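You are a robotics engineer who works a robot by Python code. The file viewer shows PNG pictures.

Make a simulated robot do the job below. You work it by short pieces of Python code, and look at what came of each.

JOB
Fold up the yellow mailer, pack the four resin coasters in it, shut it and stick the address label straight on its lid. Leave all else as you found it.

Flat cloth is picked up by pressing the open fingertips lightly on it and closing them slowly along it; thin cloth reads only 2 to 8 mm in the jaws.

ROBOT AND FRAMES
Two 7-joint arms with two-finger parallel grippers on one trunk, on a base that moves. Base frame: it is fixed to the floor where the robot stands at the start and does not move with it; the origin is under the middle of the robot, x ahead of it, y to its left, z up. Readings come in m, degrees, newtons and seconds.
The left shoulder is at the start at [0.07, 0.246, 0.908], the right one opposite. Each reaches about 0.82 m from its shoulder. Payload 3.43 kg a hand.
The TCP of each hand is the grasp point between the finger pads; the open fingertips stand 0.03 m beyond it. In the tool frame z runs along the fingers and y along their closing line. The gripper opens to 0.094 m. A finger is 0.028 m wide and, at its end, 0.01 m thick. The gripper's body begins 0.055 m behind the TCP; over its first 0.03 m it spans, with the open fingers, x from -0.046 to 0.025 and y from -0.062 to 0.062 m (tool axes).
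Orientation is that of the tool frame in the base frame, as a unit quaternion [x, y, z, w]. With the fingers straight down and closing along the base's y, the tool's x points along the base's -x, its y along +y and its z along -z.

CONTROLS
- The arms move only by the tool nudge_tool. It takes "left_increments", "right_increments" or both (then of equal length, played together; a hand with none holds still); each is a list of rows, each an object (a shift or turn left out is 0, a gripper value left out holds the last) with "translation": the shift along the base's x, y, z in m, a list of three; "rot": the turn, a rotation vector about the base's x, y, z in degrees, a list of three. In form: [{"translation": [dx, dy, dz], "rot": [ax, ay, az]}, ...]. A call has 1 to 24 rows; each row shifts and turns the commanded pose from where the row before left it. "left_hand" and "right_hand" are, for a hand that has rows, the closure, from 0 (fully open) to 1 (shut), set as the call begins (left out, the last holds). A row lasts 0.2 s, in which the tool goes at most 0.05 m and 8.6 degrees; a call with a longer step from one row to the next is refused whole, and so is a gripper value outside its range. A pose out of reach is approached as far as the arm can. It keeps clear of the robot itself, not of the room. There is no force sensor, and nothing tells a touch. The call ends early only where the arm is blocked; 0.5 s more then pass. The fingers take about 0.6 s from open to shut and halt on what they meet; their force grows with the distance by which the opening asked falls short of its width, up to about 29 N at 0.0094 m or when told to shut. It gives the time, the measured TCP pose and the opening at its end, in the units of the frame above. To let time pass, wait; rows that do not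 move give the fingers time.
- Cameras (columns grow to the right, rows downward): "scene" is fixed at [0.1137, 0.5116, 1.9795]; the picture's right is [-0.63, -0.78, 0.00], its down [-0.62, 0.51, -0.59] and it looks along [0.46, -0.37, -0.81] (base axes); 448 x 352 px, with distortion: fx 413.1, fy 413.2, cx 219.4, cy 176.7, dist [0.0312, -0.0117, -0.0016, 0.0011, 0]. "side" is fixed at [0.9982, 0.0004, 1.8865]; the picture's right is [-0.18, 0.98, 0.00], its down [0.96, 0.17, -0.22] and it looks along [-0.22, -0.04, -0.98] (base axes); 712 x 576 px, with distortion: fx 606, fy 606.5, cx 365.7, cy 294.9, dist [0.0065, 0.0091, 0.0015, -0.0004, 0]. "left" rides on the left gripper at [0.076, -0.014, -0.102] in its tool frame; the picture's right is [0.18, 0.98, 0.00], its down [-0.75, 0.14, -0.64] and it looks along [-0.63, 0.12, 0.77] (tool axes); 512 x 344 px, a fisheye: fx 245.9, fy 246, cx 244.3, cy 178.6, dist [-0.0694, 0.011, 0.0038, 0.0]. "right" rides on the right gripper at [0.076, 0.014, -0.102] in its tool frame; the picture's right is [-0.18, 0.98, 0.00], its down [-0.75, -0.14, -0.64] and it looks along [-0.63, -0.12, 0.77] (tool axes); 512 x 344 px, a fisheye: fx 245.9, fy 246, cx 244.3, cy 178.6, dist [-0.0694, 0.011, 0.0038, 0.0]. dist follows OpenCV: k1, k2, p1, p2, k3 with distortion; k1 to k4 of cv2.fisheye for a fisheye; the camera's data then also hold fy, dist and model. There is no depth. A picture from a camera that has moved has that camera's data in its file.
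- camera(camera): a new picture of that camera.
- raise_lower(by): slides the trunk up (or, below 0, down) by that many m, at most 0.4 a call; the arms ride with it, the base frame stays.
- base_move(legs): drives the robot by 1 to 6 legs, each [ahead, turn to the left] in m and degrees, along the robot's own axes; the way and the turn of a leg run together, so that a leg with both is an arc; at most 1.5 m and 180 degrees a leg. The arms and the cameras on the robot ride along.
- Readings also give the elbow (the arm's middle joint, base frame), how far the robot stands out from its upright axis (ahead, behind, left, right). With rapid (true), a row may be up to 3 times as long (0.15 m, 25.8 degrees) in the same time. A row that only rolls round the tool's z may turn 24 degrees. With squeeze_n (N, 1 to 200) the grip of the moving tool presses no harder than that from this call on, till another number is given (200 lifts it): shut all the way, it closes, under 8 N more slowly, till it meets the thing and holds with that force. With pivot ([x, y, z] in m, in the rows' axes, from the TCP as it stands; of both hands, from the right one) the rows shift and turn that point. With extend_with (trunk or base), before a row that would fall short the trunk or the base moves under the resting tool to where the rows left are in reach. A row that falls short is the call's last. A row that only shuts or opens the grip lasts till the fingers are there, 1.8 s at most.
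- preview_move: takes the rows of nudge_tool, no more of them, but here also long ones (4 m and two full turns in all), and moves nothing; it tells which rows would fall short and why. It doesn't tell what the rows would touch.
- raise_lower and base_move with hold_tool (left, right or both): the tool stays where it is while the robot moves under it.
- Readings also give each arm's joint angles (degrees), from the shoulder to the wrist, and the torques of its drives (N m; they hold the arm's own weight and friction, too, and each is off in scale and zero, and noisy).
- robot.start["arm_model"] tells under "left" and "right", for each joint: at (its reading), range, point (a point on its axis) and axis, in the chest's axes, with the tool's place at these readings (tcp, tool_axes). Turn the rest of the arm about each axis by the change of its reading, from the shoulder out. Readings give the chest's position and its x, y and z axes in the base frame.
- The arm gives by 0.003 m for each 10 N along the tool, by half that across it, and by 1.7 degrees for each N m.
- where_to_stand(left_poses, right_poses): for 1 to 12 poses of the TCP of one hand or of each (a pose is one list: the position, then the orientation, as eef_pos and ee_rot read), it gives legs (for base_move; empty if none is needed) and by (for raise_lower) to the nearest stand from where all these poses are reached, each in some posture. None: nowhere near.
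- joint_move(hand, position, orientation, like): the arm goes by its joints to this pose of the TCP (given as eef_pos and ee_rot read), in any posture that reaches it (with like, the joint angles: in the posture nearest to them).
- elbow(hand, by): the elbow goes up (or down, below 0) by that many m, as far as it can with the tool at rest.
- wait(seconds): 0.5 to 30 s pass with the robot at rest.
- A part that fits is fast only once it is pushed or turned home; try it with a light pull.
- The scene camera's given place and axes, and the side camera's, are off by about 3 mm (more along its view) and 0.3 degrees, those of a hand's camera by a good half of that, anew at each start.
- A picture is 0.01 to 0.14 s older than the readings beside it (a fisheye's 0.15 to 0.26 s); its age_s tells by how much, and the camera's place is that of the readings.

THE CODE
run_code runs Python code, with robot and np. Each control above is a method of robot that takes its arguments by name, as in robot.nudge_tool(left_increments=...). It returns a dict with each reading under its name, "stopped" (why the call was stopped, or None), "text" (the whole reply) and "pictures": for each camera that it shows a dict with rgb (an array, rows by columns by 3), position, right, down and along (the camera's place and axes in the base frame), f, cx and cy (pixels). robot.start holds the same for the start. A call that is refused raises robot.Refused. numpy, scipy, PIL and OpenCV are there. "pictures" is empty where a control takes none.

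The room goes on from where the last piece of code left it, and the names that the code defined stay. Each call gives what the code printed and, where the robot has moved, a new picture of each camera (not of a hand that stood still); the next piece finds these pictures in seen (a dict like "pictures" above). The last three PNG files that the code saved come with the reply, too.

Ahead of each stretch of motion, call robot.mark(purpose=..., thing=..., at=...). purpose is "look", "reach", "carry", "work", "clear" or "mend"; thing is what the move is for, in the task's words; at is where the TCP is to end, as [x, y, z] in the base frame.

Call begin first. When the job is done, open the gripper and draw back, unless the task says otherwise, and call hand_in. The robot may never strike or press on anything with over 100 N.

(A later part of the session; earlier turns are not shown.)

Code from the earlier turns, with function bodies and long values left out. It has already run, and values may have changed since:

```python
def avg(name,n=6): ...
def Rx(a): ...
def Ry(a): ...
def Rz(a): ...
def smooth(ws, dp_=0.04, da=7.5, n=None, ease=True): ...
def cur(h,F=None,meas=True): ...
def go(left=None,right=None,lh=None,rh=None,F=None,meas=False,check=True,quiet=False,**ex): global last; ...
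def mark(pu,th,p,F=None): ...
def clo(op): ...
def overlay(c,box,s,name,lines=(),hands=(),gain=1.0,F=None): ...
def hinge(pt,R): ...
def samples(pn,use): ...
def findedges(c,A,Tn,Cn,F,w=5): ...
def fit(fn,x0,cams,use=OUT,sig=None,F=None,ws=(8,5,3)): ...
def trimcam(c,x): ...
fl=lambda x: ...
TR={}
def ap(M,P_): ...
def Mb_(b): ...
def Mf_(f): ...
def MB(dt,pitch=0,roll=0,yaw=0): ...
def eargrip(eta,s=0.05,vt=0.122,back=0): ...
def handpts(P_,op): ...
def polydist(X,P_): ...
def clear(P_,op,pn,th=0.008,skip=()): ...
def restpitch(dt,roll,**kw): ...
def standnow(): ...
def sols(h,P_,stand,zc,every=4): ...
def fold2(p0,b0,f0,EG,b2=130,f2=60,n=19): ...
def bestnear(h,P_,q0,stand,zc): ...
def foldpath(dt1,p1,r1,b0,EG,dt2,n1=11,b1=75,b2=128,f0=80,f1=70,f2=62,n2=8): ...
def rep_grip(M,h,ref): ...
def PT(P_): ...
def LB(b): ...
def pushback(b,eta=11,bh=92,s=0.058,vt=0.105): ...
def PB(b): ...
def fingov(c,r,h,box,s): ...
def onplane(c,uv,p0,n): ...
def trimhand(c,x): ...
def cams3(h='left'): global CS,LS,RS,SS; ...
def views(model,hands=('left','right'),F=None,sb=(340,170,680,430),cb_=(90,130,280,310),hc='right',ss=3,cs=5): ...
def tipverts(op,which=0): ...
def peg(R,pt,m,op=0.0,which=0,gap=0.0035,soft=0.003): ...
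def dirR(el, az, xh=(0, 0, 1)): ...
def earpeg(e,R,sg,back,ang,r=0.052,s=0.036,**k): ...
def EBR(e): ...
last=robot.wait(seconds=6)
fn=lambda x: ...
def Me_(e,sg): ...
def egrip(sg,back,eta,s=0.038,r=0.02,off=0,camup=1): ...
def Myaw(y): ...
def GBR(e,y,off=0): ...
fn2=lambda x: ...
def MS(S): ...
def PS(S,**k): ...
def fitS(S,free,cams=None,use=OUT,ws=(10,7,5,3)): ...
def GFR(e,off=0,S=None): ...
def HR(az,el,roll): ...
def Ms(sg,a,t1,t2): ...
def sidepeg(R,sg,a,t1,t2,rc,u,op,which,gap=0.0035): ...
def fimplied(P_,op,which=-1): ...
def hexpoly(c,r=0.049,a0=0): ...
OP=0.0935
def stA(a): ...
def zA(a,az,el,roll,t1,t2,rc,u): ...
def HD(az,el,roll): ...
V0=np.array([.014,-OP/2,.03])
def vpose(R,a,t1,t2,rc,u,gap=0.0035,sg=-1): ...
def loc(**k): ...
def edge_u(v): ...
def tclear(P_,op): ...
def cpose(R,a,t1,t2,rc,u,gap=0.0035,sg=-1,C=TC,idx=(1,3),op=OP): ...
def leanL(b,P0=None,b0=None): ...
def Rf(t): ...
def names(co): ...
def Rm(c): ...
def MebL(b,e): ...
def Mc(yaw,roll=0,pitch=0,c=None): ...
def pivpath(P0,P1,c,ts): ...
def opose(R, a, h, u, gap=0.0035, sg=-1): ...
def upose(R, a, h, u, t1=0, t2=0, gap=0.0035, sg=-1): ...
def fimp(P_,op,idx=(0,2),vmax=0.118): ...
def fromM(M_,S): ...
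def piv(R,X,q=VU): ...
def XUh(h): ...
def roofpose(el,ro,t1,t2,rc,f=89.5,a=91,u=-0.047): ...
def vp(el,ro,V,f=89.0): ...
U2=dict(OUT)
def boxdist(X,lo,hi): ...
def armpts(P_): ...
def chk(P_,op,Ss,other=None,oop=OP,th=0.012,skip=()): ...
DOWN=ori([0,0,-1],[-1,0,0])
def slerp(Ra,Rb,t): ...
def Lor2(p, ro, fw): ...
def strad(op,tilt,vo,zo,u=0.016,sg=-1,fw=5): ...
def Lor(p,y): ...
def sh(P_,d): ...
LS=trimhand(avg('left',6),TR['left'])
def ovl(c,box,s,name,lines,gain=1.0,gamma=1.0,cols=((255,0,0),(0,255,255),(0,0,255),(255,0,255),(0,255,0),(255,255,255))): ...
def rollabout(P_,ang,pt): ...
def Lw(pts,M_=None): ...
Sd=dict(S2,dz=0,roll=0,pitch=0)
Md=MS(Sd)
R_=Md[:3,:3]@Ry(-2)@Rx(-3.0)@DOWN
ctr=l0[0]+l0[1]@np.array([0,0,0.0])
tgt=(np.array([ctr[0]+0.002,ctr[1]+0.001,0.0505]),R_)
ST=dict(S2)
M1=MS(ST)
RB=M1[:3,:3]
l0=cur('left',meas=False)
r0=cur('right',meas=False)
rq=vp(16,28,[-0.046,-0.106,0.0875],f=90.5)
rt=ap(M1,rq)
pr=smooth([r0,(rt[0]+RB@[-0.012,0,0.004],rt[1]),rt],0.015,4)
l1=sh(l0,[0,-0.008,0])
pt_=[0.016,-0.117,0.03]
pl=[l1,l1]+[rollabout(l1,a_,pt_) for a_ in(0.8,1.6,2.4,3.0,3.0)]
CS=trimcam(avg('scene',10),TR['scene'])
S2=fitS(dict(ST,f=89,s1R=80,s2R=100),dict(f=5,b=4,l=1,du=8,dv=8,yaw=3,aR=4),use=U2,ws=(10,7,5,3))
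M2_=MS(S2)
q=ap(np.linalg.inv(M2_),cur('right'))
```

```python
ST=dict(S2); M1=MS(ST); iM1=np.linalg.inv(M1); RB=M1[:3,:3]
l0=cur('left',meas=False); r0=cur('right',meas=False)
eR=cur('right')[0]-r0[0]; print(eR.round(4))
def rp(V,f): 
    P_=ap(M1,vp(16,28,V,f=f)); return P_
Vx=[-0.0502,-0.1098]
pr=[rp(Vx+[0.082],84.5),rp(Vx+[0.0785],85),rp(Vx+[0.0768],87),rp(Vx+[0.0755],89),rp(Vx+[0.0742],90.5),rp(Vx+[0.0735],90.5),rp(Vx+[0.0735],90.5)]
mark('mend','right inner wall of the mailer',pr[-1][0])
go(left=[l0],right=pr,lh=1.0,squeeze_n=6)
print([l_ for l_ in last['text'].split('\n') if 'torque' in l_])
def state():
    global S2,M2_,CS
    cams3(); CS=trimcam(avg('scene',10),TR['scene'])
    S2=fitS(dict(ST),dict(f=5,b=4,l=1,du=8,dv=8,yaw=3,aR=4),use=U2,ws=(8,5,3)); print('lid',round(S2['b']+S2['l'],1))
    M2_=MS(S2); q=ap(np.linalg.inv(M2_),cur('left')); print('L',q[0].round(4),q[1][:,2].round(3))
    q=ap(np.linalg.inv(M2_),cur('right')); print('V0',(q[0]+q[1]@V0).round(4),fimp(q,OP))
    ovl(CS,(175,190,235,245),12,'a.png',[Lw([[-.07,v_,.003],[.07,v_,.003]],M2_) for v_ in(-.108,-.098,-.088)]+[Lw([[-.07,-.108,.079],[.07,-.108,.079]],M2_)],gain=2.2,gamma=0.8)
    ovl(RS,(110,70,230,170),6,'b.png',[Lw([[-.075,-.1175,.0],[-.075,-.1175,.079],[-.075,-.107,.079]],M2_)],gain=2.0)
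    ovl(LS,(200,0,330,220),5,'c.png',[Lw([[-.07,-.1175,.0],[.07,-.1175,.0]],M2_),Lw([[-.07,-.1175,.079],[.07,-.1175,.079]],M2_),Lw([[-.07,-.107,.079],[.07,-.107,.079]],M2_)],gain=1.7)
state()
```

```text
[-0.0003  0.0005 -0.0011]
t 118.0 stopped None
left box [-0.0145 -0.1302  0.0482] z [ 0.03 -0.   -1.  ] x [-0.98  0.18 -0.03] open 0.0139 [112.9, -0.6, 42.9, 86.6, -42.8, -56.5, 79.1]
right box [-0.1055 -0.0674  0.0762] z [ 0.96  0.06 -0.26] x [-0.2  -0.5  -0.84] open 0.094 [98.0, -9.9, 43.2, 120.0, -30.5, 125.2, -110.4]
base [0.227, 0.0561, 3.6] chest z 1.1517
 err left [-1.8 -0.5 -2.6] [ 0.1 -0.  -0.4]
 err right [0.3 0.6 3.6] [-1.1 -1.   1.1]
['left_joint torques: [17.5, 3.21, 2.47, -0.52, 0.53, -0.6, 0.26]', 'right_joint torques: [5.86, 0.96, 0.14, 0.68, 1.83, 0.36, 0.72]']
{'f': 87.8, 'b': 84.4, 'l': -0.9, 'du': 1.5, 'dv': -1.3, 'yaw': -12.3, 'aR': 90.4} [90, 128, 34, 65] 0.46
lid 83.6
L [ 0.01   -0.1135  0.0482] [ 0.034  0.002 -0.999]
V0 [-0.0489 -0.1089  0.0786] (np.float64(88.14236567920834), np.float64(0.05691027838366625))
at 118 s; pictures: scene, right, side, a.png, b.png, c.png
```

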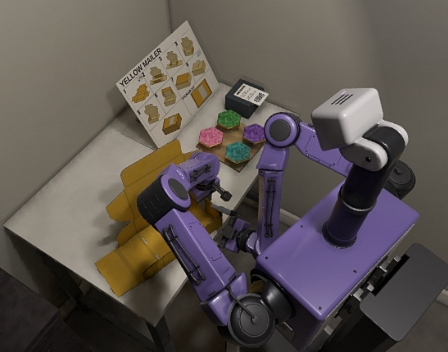

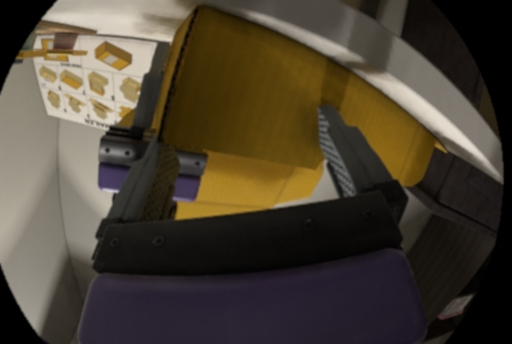

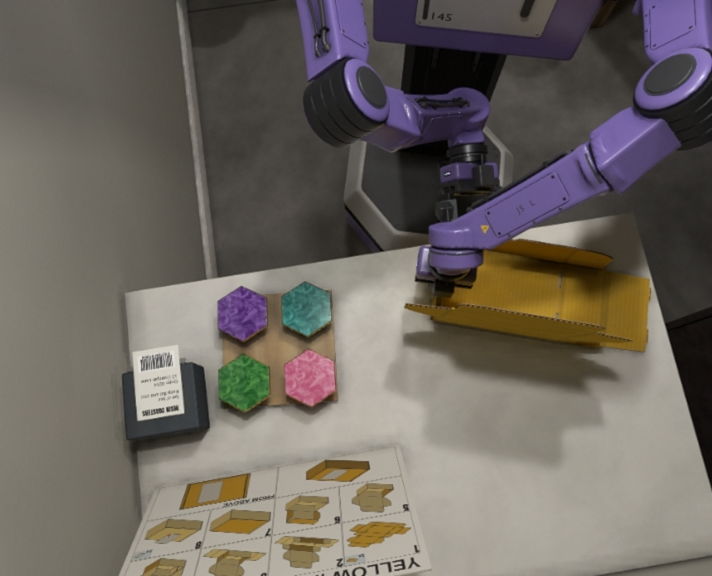

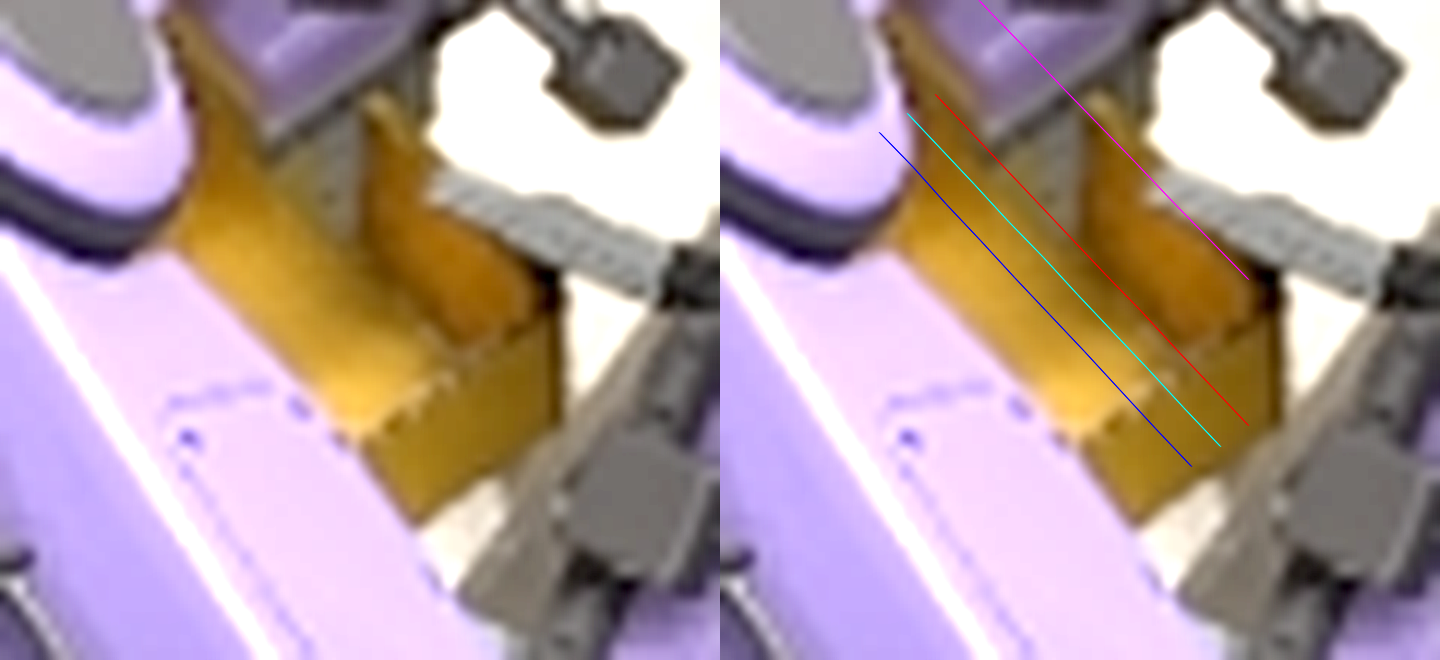

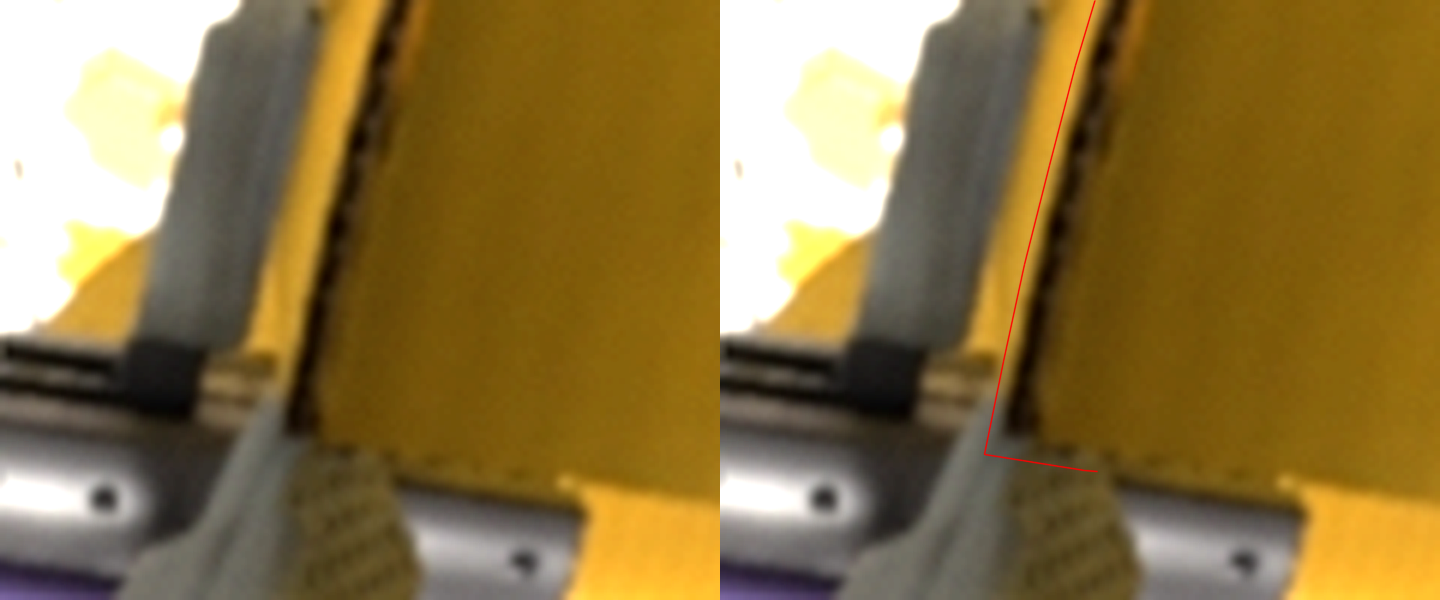

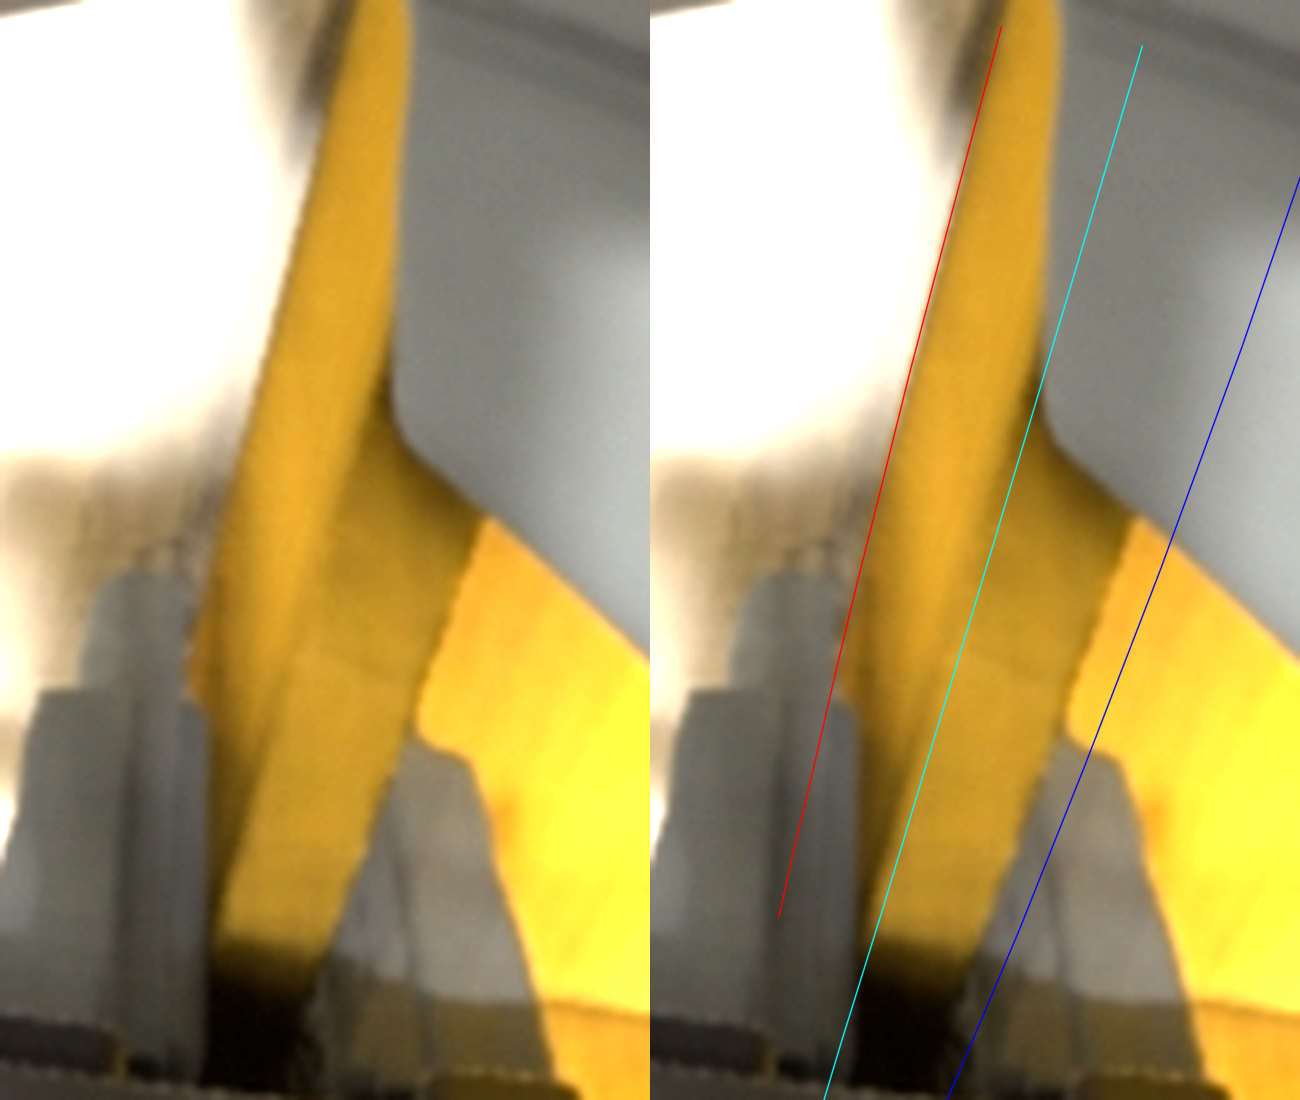

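```python
ST=dict(S2); M1=MS(ST); iM1=np.linalg.inv(M1); RB=M1[:3,:3]
l0=cur('left',meas=False); r0=cur('right',meas=False)
Vp=r0[0]+r0[1]@V0
def rz(P_,ang,pt): return ap(hinge(pt,Rz(ang)),P_)
pr=[sh(rz(r0,-0.4*i_,Vp),[0,-0.0003*i_,-0.0016*i_]) for i_ in(1,2,3,3)]
pl=[sh(l0,[-0.001,0,-0.0008*i_]) for i_ in(1,2,3,3)]
go(left=pl,right=pr)
print([l_ for l_ in last['text'].split('\n') if 'torque' in l_])
state()
```

```text
t 118.9 stopped None
left box [-0.0131 -0.13    0.0479] z [ 0.04 -0.01 -1.  ] x [-0.98  0.18 -0.04] open 0.0141 [112.7, -0.7, 42.8, 86.4, -43.0, -56.3, 79.0]
right box [-0.1026 -0.0645  0.0745] z [ 0.97  0.03 -0.25] x [-0.21 -0.5  -0.84] open 0.094 [97.5, -11.0, 43.1, 118.5, -29.7, 126.5, -110.9]
base [0.227, 0.0561, 3.6] chest z 1.152
 err left [ 0.5 -0.5 -0.5] [-0.1 -0.2 -0.4]
 err right [2.5 3.7 6.7] [-1.7 -1.3  0.9]
['left_joint torques: [15.53, 2.55, 2.4, 0.59, 0.67, -0.51, 0.29]', 'right_joint torques: [2.56, 2.04, -2.05, 1.42, 2.95, 0.68, 1.21]']
{'f': 90.8, 'b': 84.8, 'l': -1.0, 'du': 2.1, 'dv': -0.8, 'yaw': -12.0, 'aR': 89.5} [91, 129, 46, 51] 0.43
lid 83.8
L [ 0.0105 -0.114   0.0479] [ 0.038  0.    -0.999]
V0 [-0.0485 -0.1072  0.0776] (np.float64(91.42203833292949), np.float64(0.05466850430312468))
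at 119 s; pictures: scene, side, a.png, b.png, c.png
```

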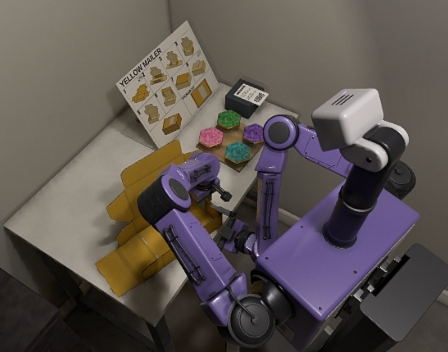

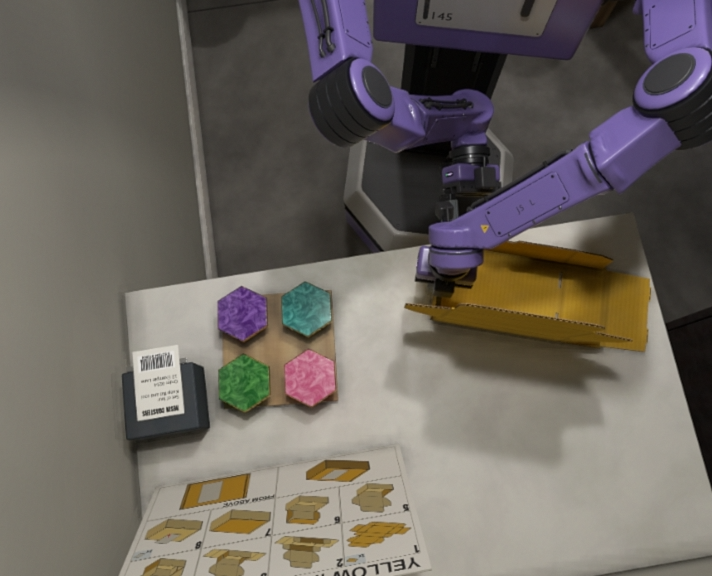

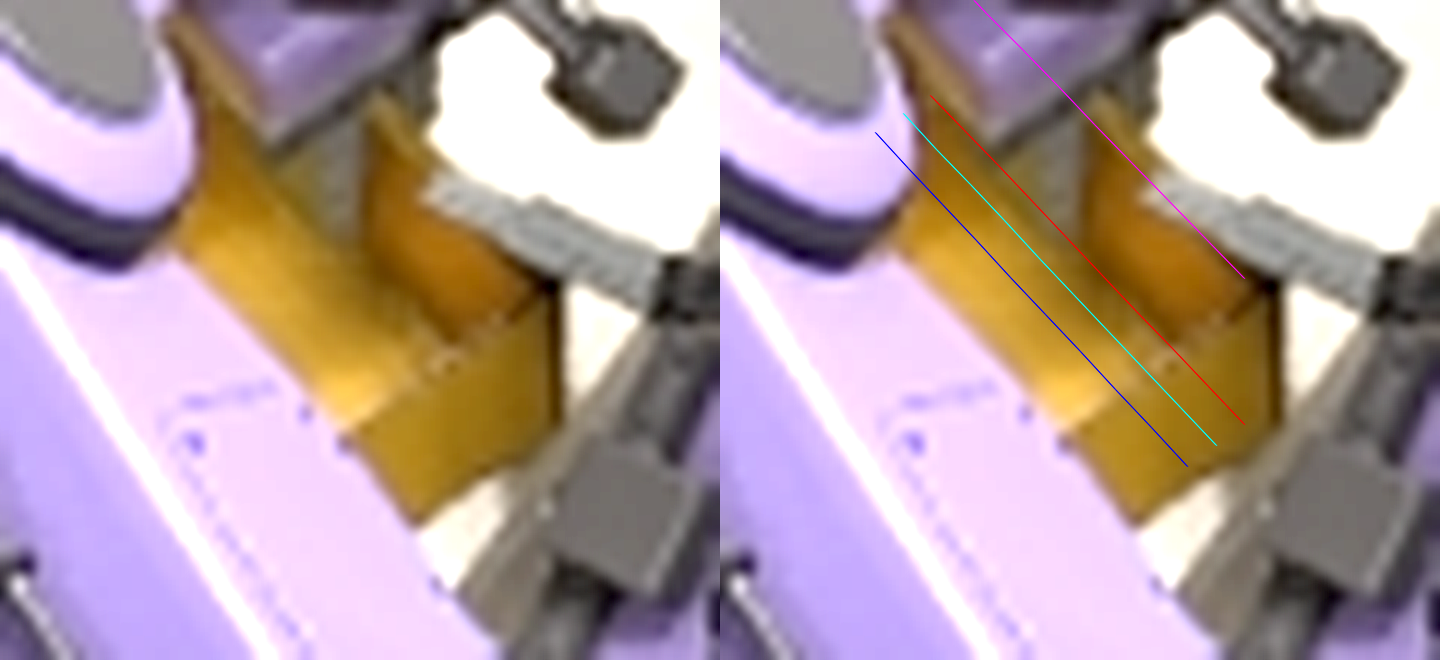

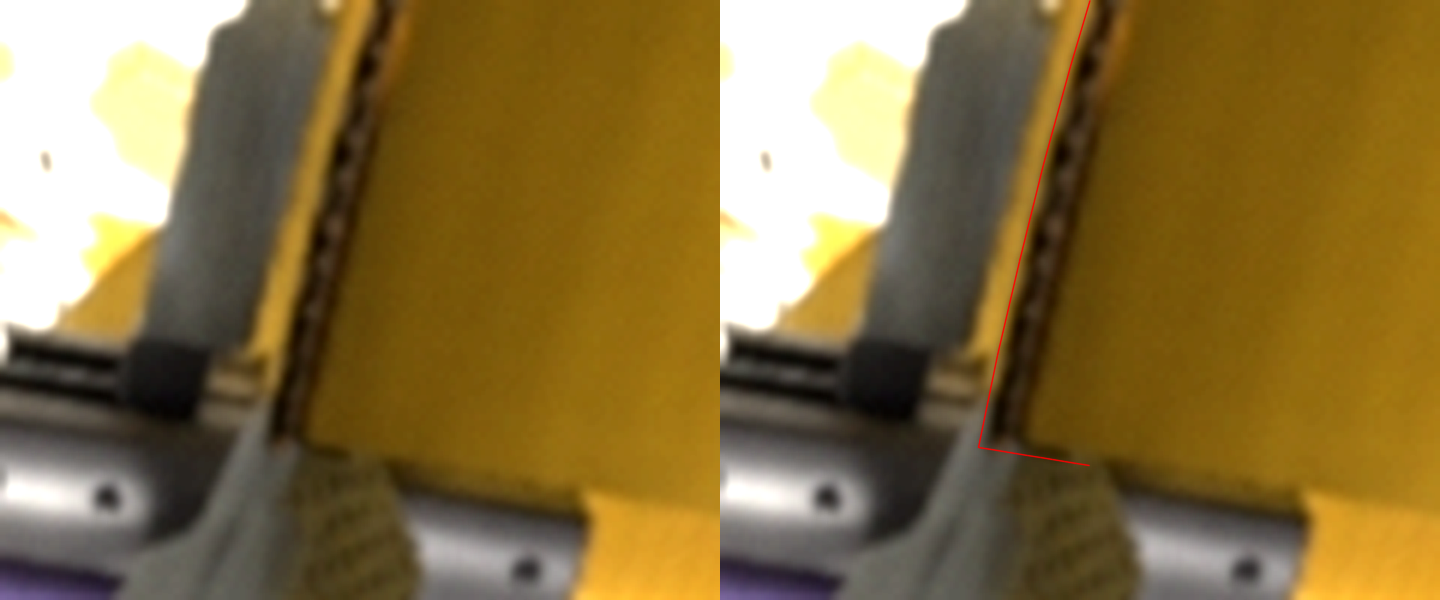

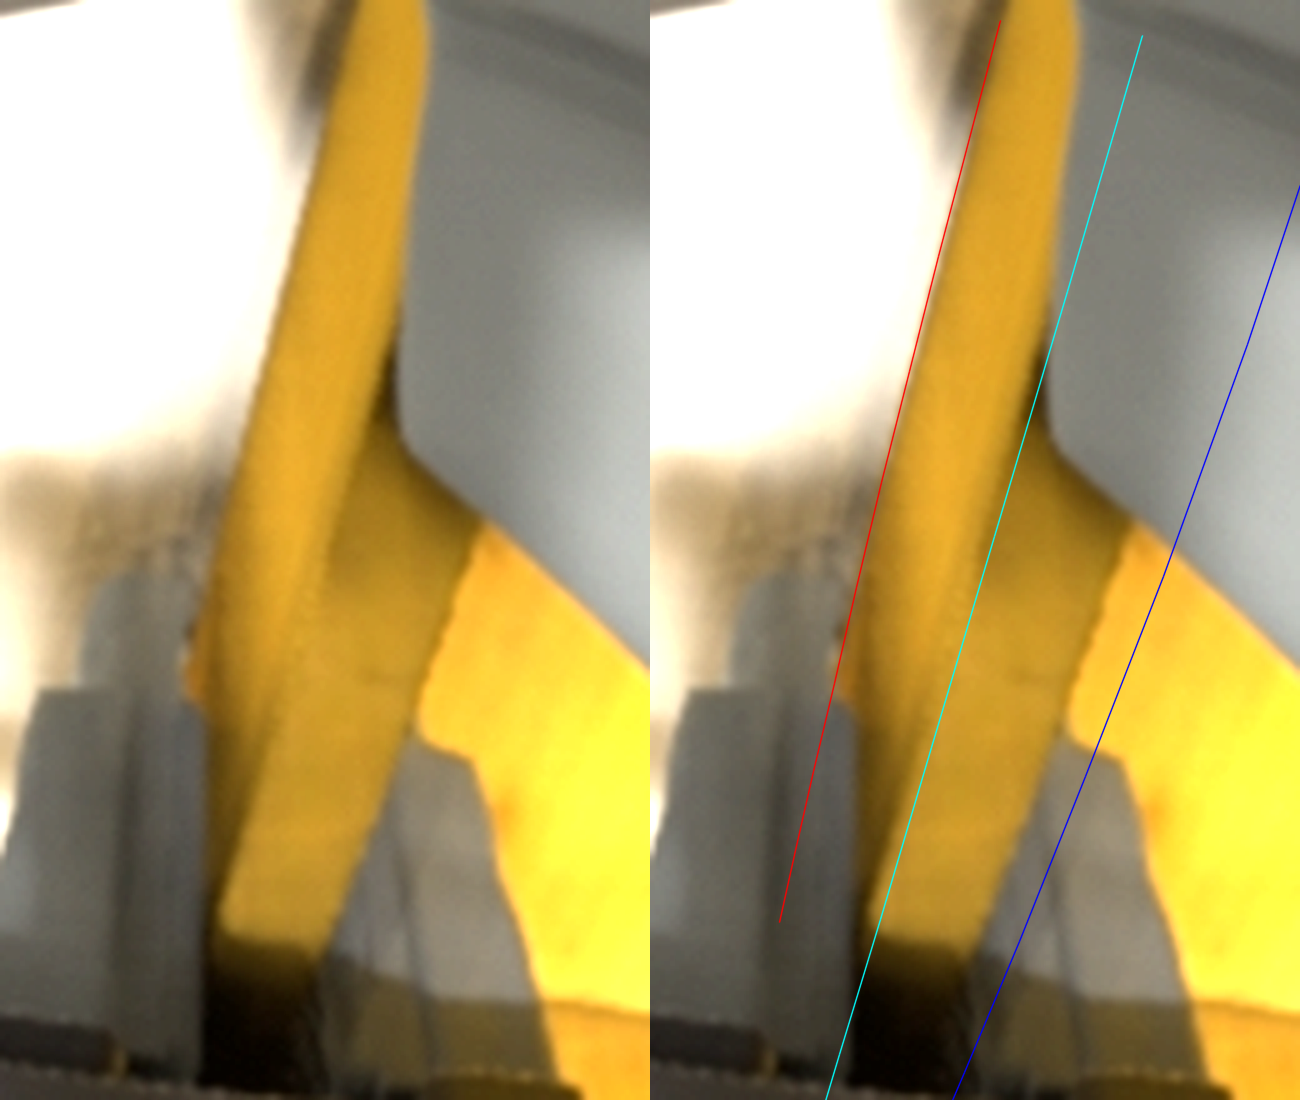

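```python
ST=dict(S2); M1=MS(ST); iM1=np.linalg.inv(M1); RB=M1[:3,:3]
l0=cur('left',meas=False); pt_=[0.011,-0.1135,0.03]
go(left=[rollabout(l0,a_,pt_) for a_ in(0,-0.7,-1.5,-1.5)],lh=1.0,squeeze_n=200)
print([l_ for l_ in last['text'].split('\n') if 'torque' in l_])
state()
```

```text
t 120.2 stopped None
left box [-0.0133 -0.1297  0.0478] z [ 0.03 -0.01 -1.  ] x [-0.98  0.19 -0.03] open 0.0134 [112.7, -0.2, 42.9, 86.8, -43.1, -55.8, 78.3]
right box [-0.1027 -0.0644  0.074 ] z [ 0.97  0.03 -0.26] x [-0.21 -0.5  -0.84] open 0.094 [97.6, -11.1, 43.1, 118.5, -29.6, 126.3, -111.0]
base [0.227, 0.0561, 3.6] chest z 1.1518
 err left [ 0.2 -0.7 -0.6] [ 1.  -0.2 -0.7]
['left_joint torques: [16.03, 3.83, 3.01, 0.4, 0.81, -0.36, 0.37]', 'right_joint torques: [4.23, 3.27, -2.01, 1.37, 2.83, 0.82, 1.25]']
{'f': 91.0, 'b': 85.4, 'l': -1.5, 'du': 1.4, 'dv': -1.2, 'yaw': -11.8, 'aR': 90.5} [96, 130, 46, 48] 0.43
lid 83.9
L [ 0.0102 -0.1137  0.0478] [ 0.034 -0.008 -0.999]
V0 [-0.0484 -0.1066  0.077 ] (np.float64(91.72503853387083), np.float64(0.05411103950594249))
at 120 s; pictures: scene, side, a.png, b.png, c.png
```

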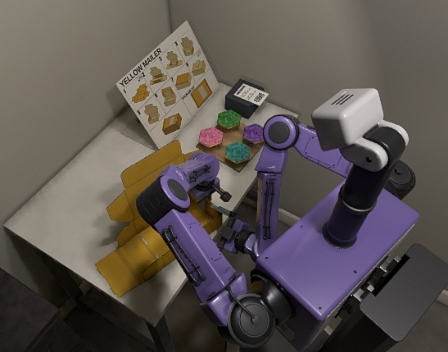

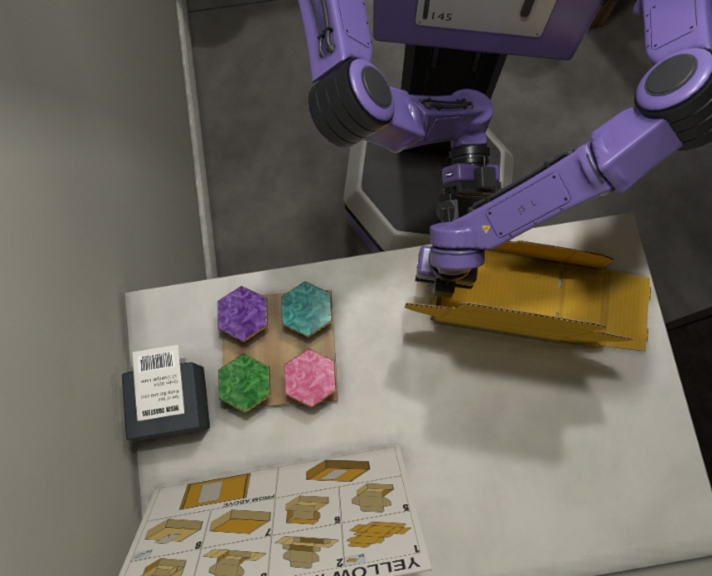

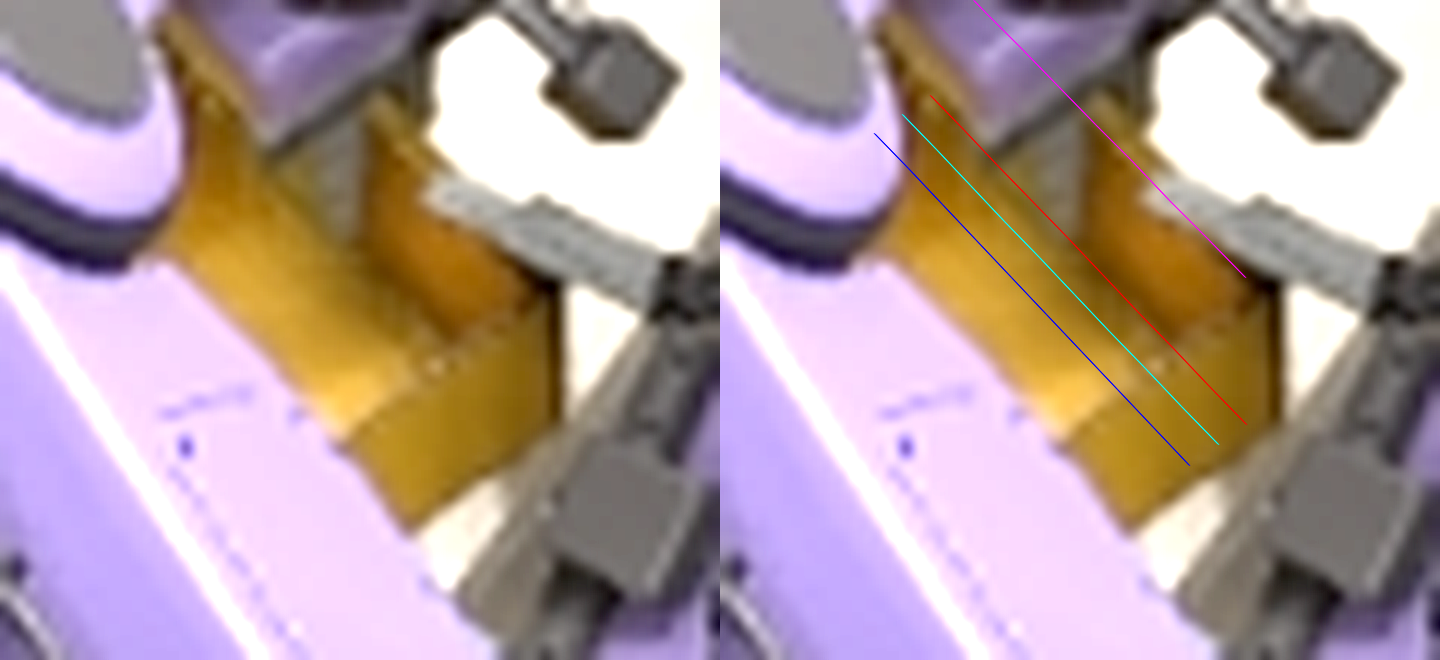

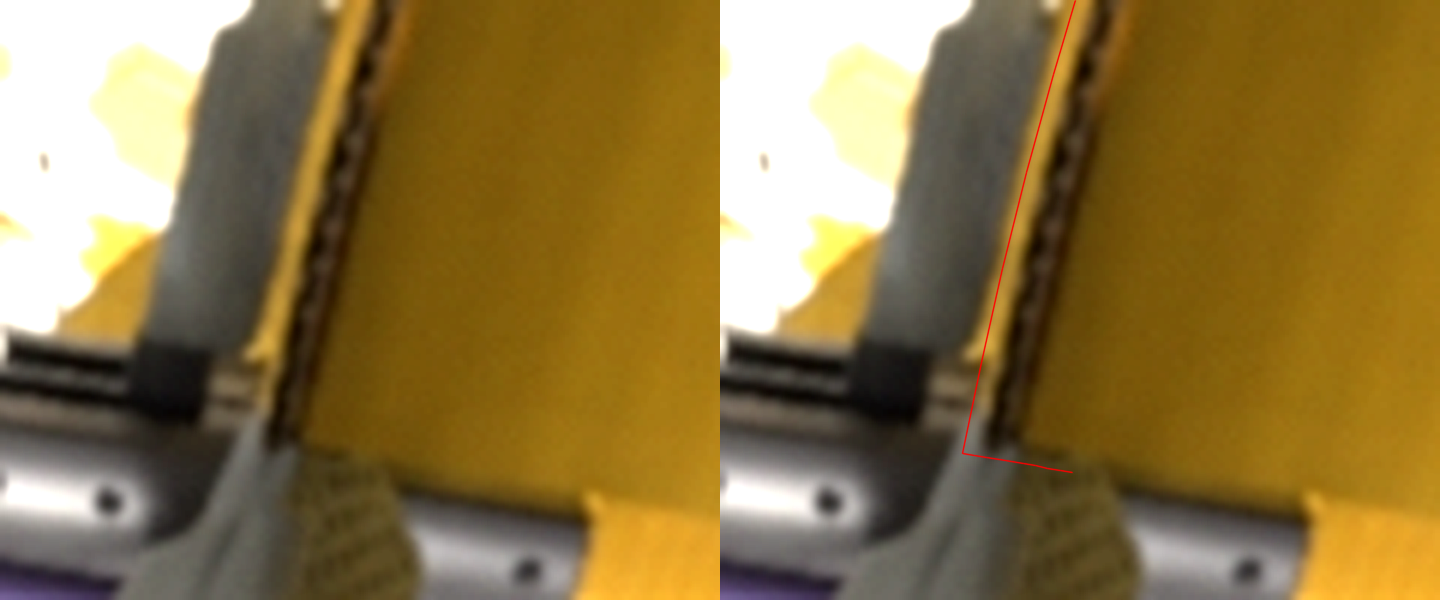

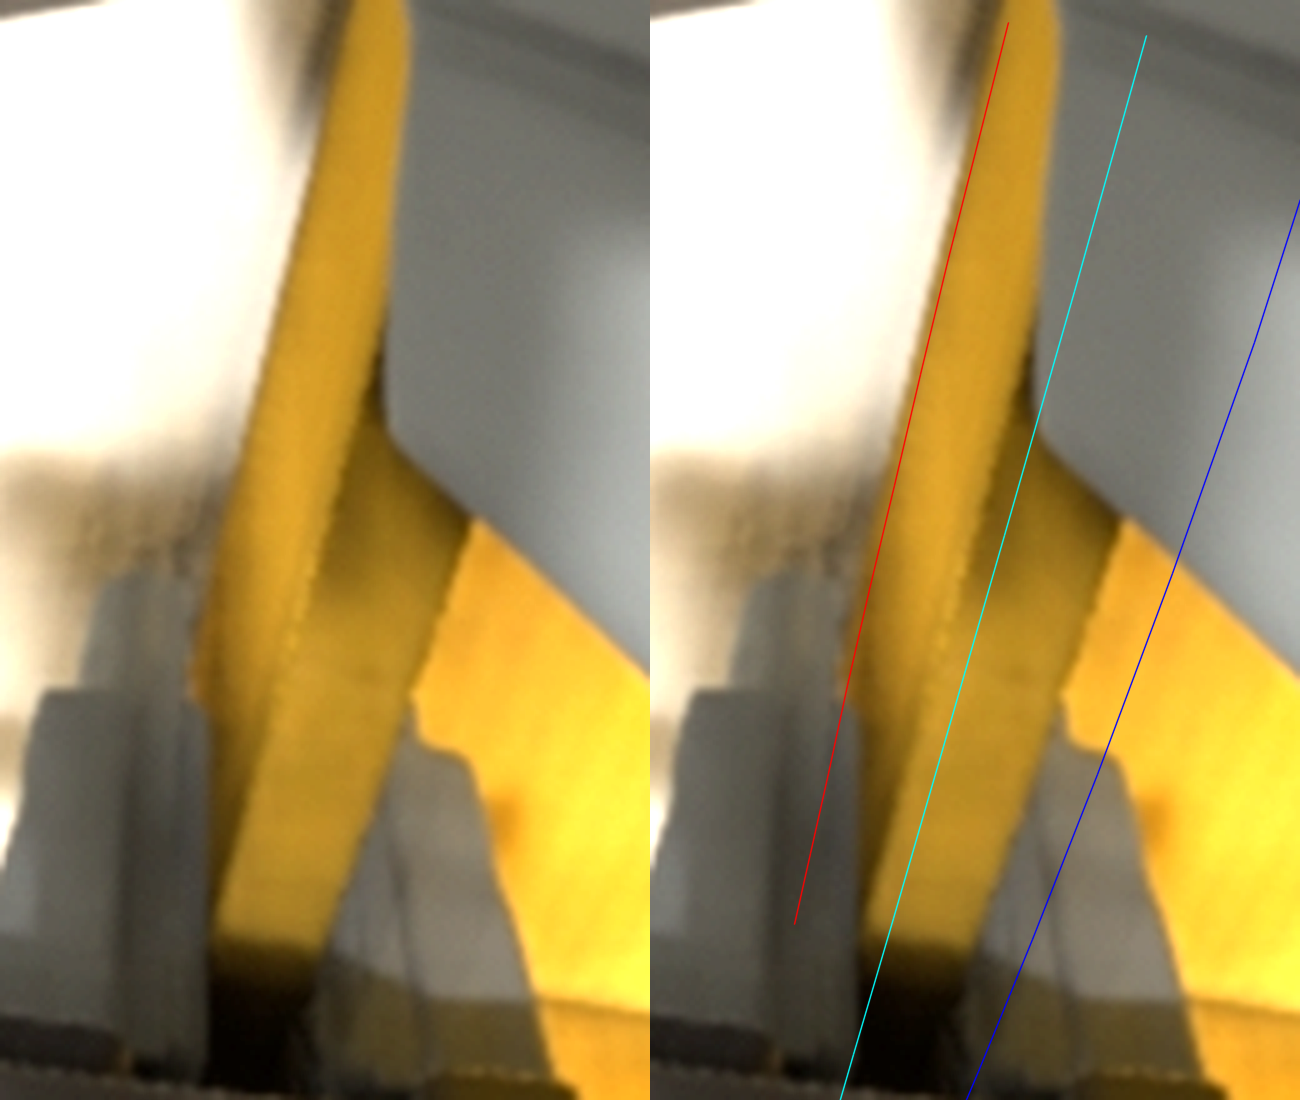

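```python
ST=dict(S2); M1=MS(ST); iM1=np.linalg.inv(M1); RB=M1[:3,:3]
l0=cur('left',meas=False); r0=cur('right',meas=False)
l1=sh(rollabout(l0,1.5,pt_),[0,0.003,0])
pr=[r0,r0,r0,sh(r0,[0,0.001,0.006]),sh(r0,[-0.002,0.003,0.012]),sh(r0,[-0.006,0.003,0.018])]
mark('clear','right inner wall of the mailer',pr[-1][0])
go(left=[l0,l1,l1,l1,l1,l1],right=pr,lh=clo(0.024))
print([l_ for l_ in last['text'].split('\n') if 'torque' in l_])
state()
```

```text
t 122.1 stopped None
left box [-0.0151 -0.1262  0.049 ] z [ 0.03 -0.   -1.  ] x [-0.98  0.18 -0.03] open 0.0243 [113.3, -0.3, 42.4, 87.4, -42.9, -55.8, 79.0]
right box [-0.1087 -0.0637  0.0851] z [ 0.96  0.02 -0.28] x [-0.24 -0.48 -0.85] open 0.0938 [98.9, -9.9, 45.7, 120.9, -27.6, 126.7, -110.8]
base [0.227, 0.0561, 3.6] chest z 1.1523
 err left [-2.1  0.4  0.6] [ 0.1 -0.  -0.3]
 err right [ 1.7  0.3 -0.7] [-0.1  0.4 -0.1]
['left_joint torques: [16.35, 3.25, 3.64, -1.12, 0.24, 0.0, 0.15]', 'right_joint torques: [10.15, 1.2, 4.76, -0.04, -0.64, -0.28, 0.11]']
{'f': 89.4, 'b': 86.3, 'l': -1.1, 'du': 4.2, 'dv': -2.4, 'yaw': -12.1, 'aR': 87.9} [87, 129, 41, 36] 0.37
lid 85.2
L [ 0.0055 -0.1093  0.049 ] [ 0.034  0.002 -0.999]
V0 [-0.0574 -0.1072  0.0859] (np.float64(84.04018861577184), np.float64(0.0666511253466941))
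at 122 s; pictures: scene, right, left, side, a.png, b.png, c.png
```

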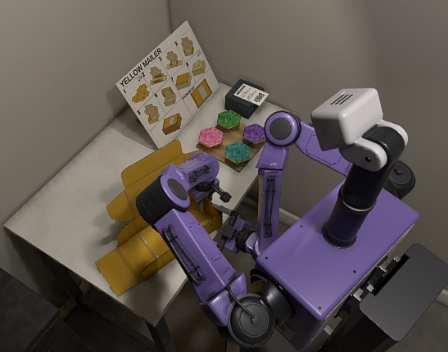

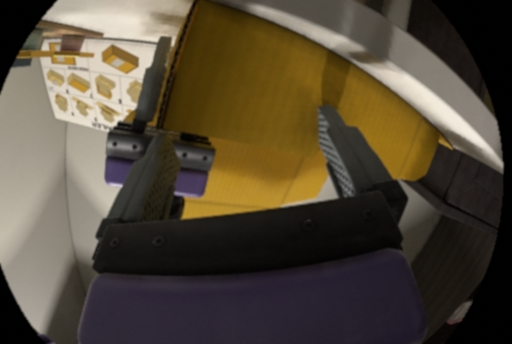

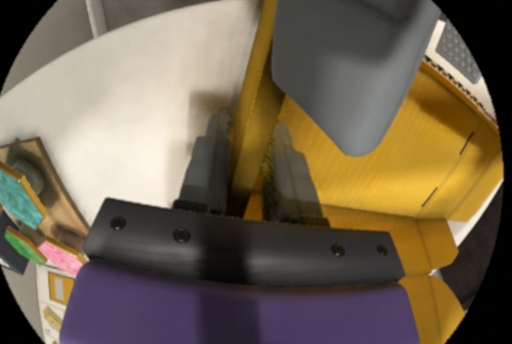

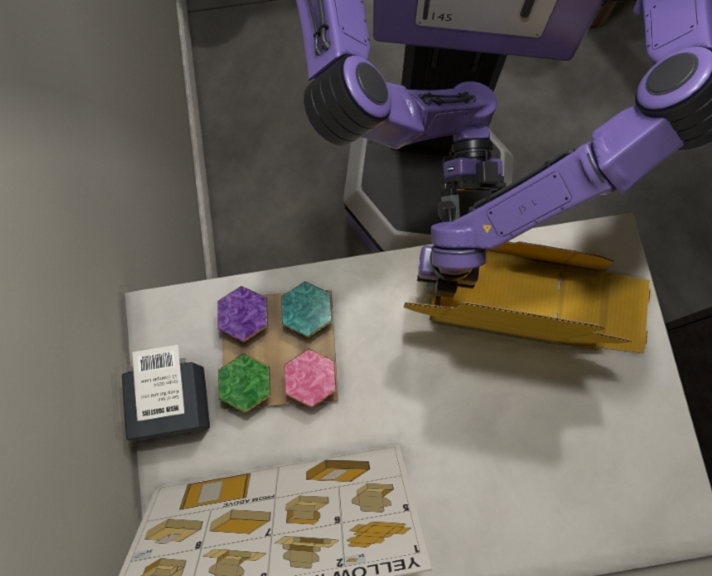

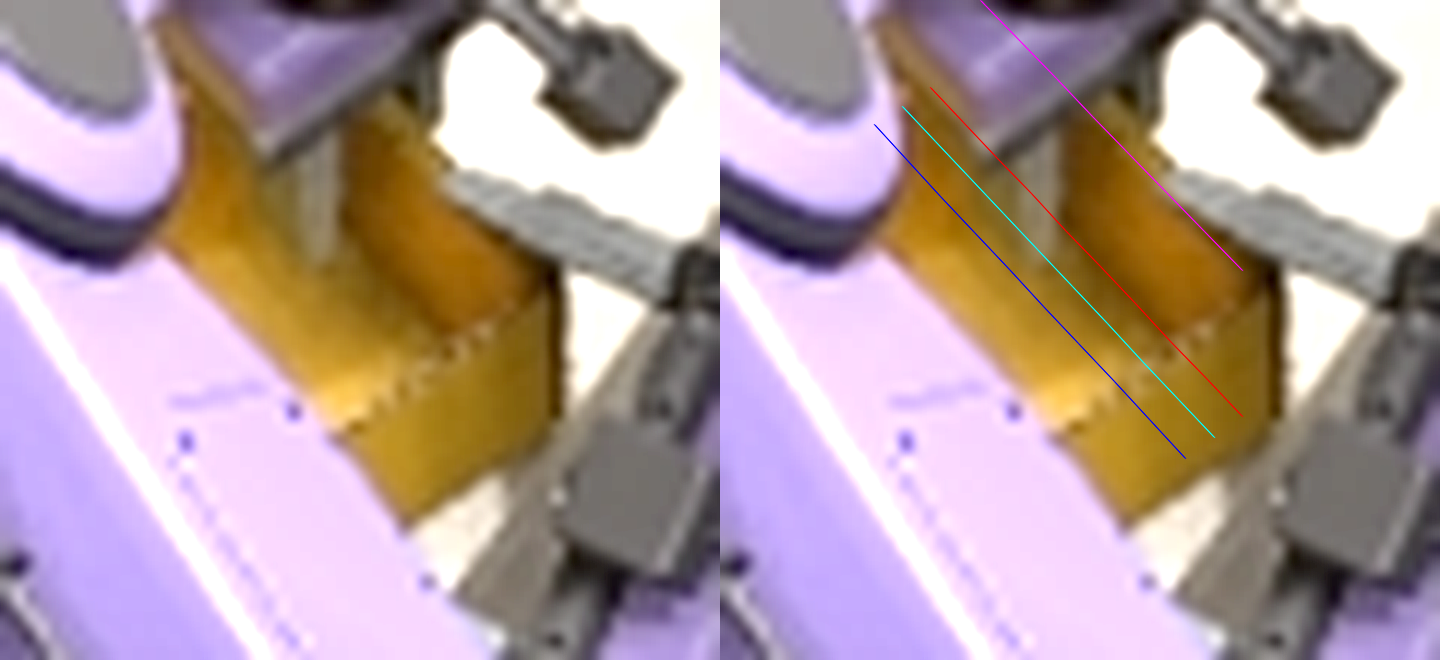

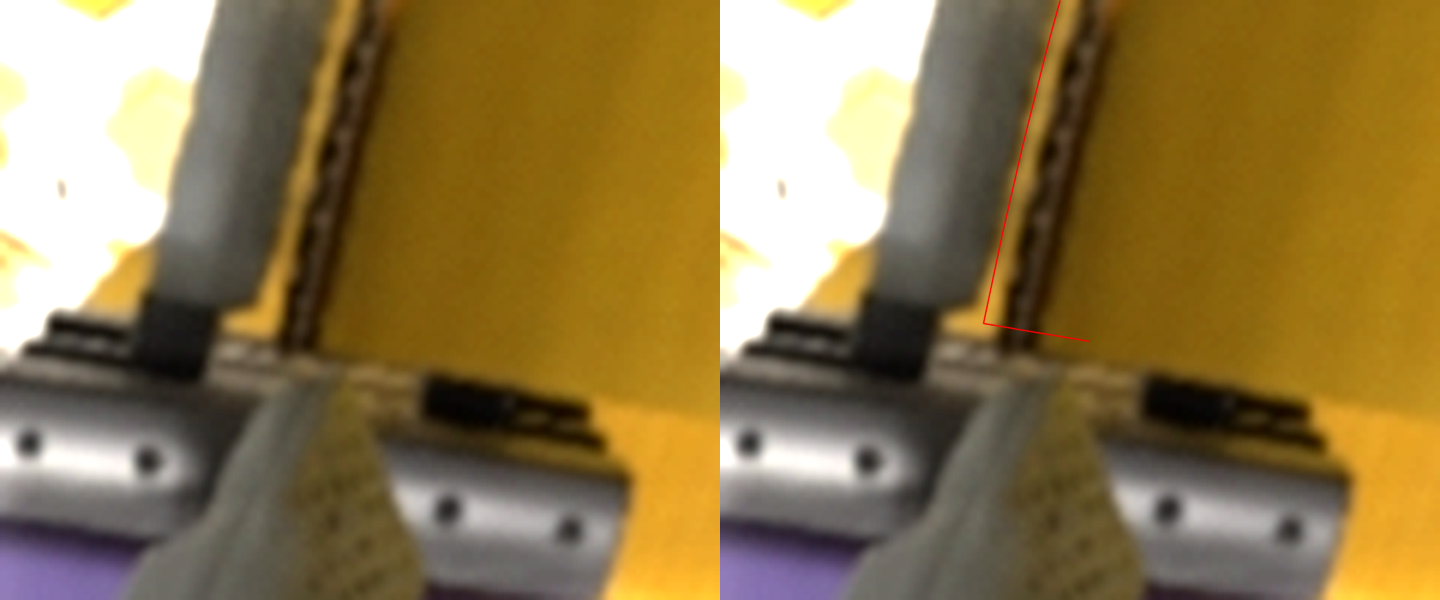

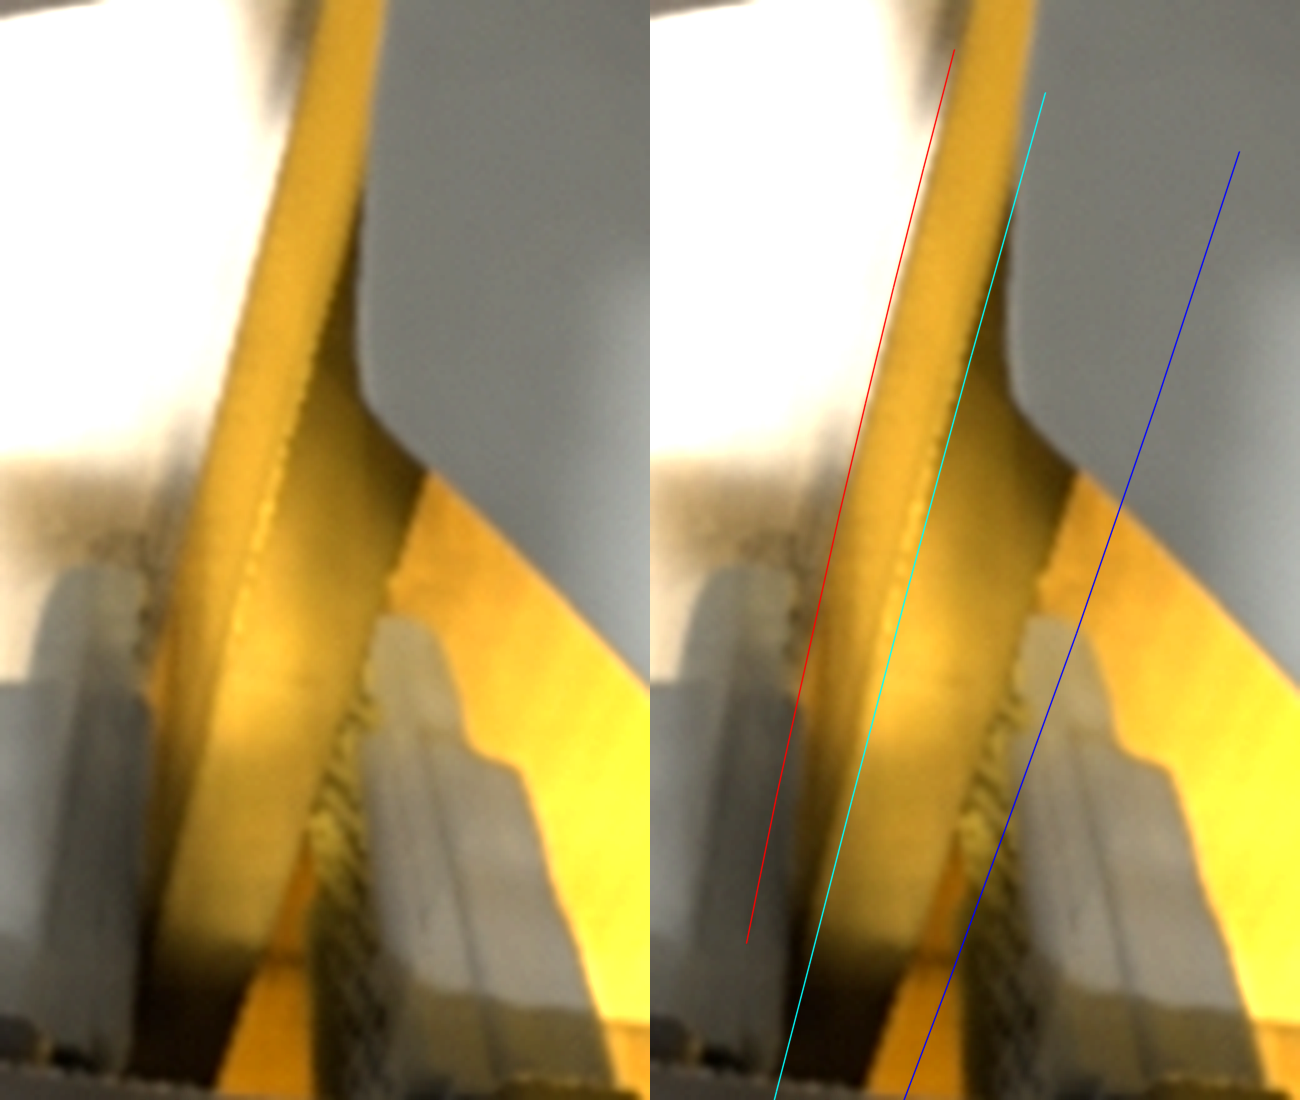

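```python
ST=dict(S2,aR=90,s1R=90,s2R=90,ebL=6); M1=MS(ST); iM1=np.linalg.inv(M1); RB=M1[:3,:3]
l0=cur('left',meas=False); r0=cur('right',meas=False); ll=ap(iM1,l0)
def Lt(tilt,fw=0,yaw=0): return Rz(yaw)@Ry(-fw)@Rx(-tilt)@DOWN
wayl=[ll,(ll[0]+[0,0.001,0.07],ll[1]),(np.array([0.005,-0.05,0.145]),Lt(8,2,2)),(np.array([0.0,0.04,0.15]),Lt(20,2,5))]
pl=smooth([ap(M1,w_) for w_ in wayl],0.03,7.5); print(len(pl))
for i,P_ in enumerate(pl): print(i,chk(P_,0.03,[ST],r0,th=0.008,skip=('siR','soR','ebR','efR') if i<3 else ()))
mark('clear','right side wall of the mailer',pl[-1][0])
go(left=pl,lh=clo(0.03))
cams3(); CS=trimcam(avg('scene',10),TR['scene'])
S2=fitS(dict(ST),dict(f=5,b=4,l=1,du=8,dv=8,yaw=3,aR=4,ebL=6,efL=4),use=U2,ws=(8,5,3)); print('lid',round(S2['b']+S2['l'],1))
views(PS(S2).values(),hc='left')
```

```text
9
0 ['other 28']
1 []
2 []
3 []
4 []
5 []
6 []
7 []
8 []
t 124.4 stopped None
left box [0.0111 0.0196 0.1481] z [-0.01 -0.34 -0.94] x [-0.99  0.13 -0.03] open 0.0304 [125.1, 43.3, 43.4, 108.5, -41.7, -55.7, 58.4]
right box [-0.1101 -0.0645  0.0845] z [ 0.96  0.02 -0.28] x [-0.24 -0.47 -0.85] open 0.0938 [98.6, -10.1, 45.4, 120.7, -27.8, 126.8, -110.6]
base [0.2269, 0.0561, 3.6] chest z 1.1546
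 err left [ 0.1 -1.5 -1.9] [ 0.1  0.1 -0.3]
{'f': 91.7, 'b': 84.8, 'l': -0.8, 'du': 2.8, 'dv': -1.4, 'yaw': -12.7, 'aR': 89.7, 'ebL': 7.2, 'efL': -2.9} [84, 85, 79, 65] 0.48
lid 84.0
at 124 s; pictures: scene, left, side, a.png, b.png, c.png
```

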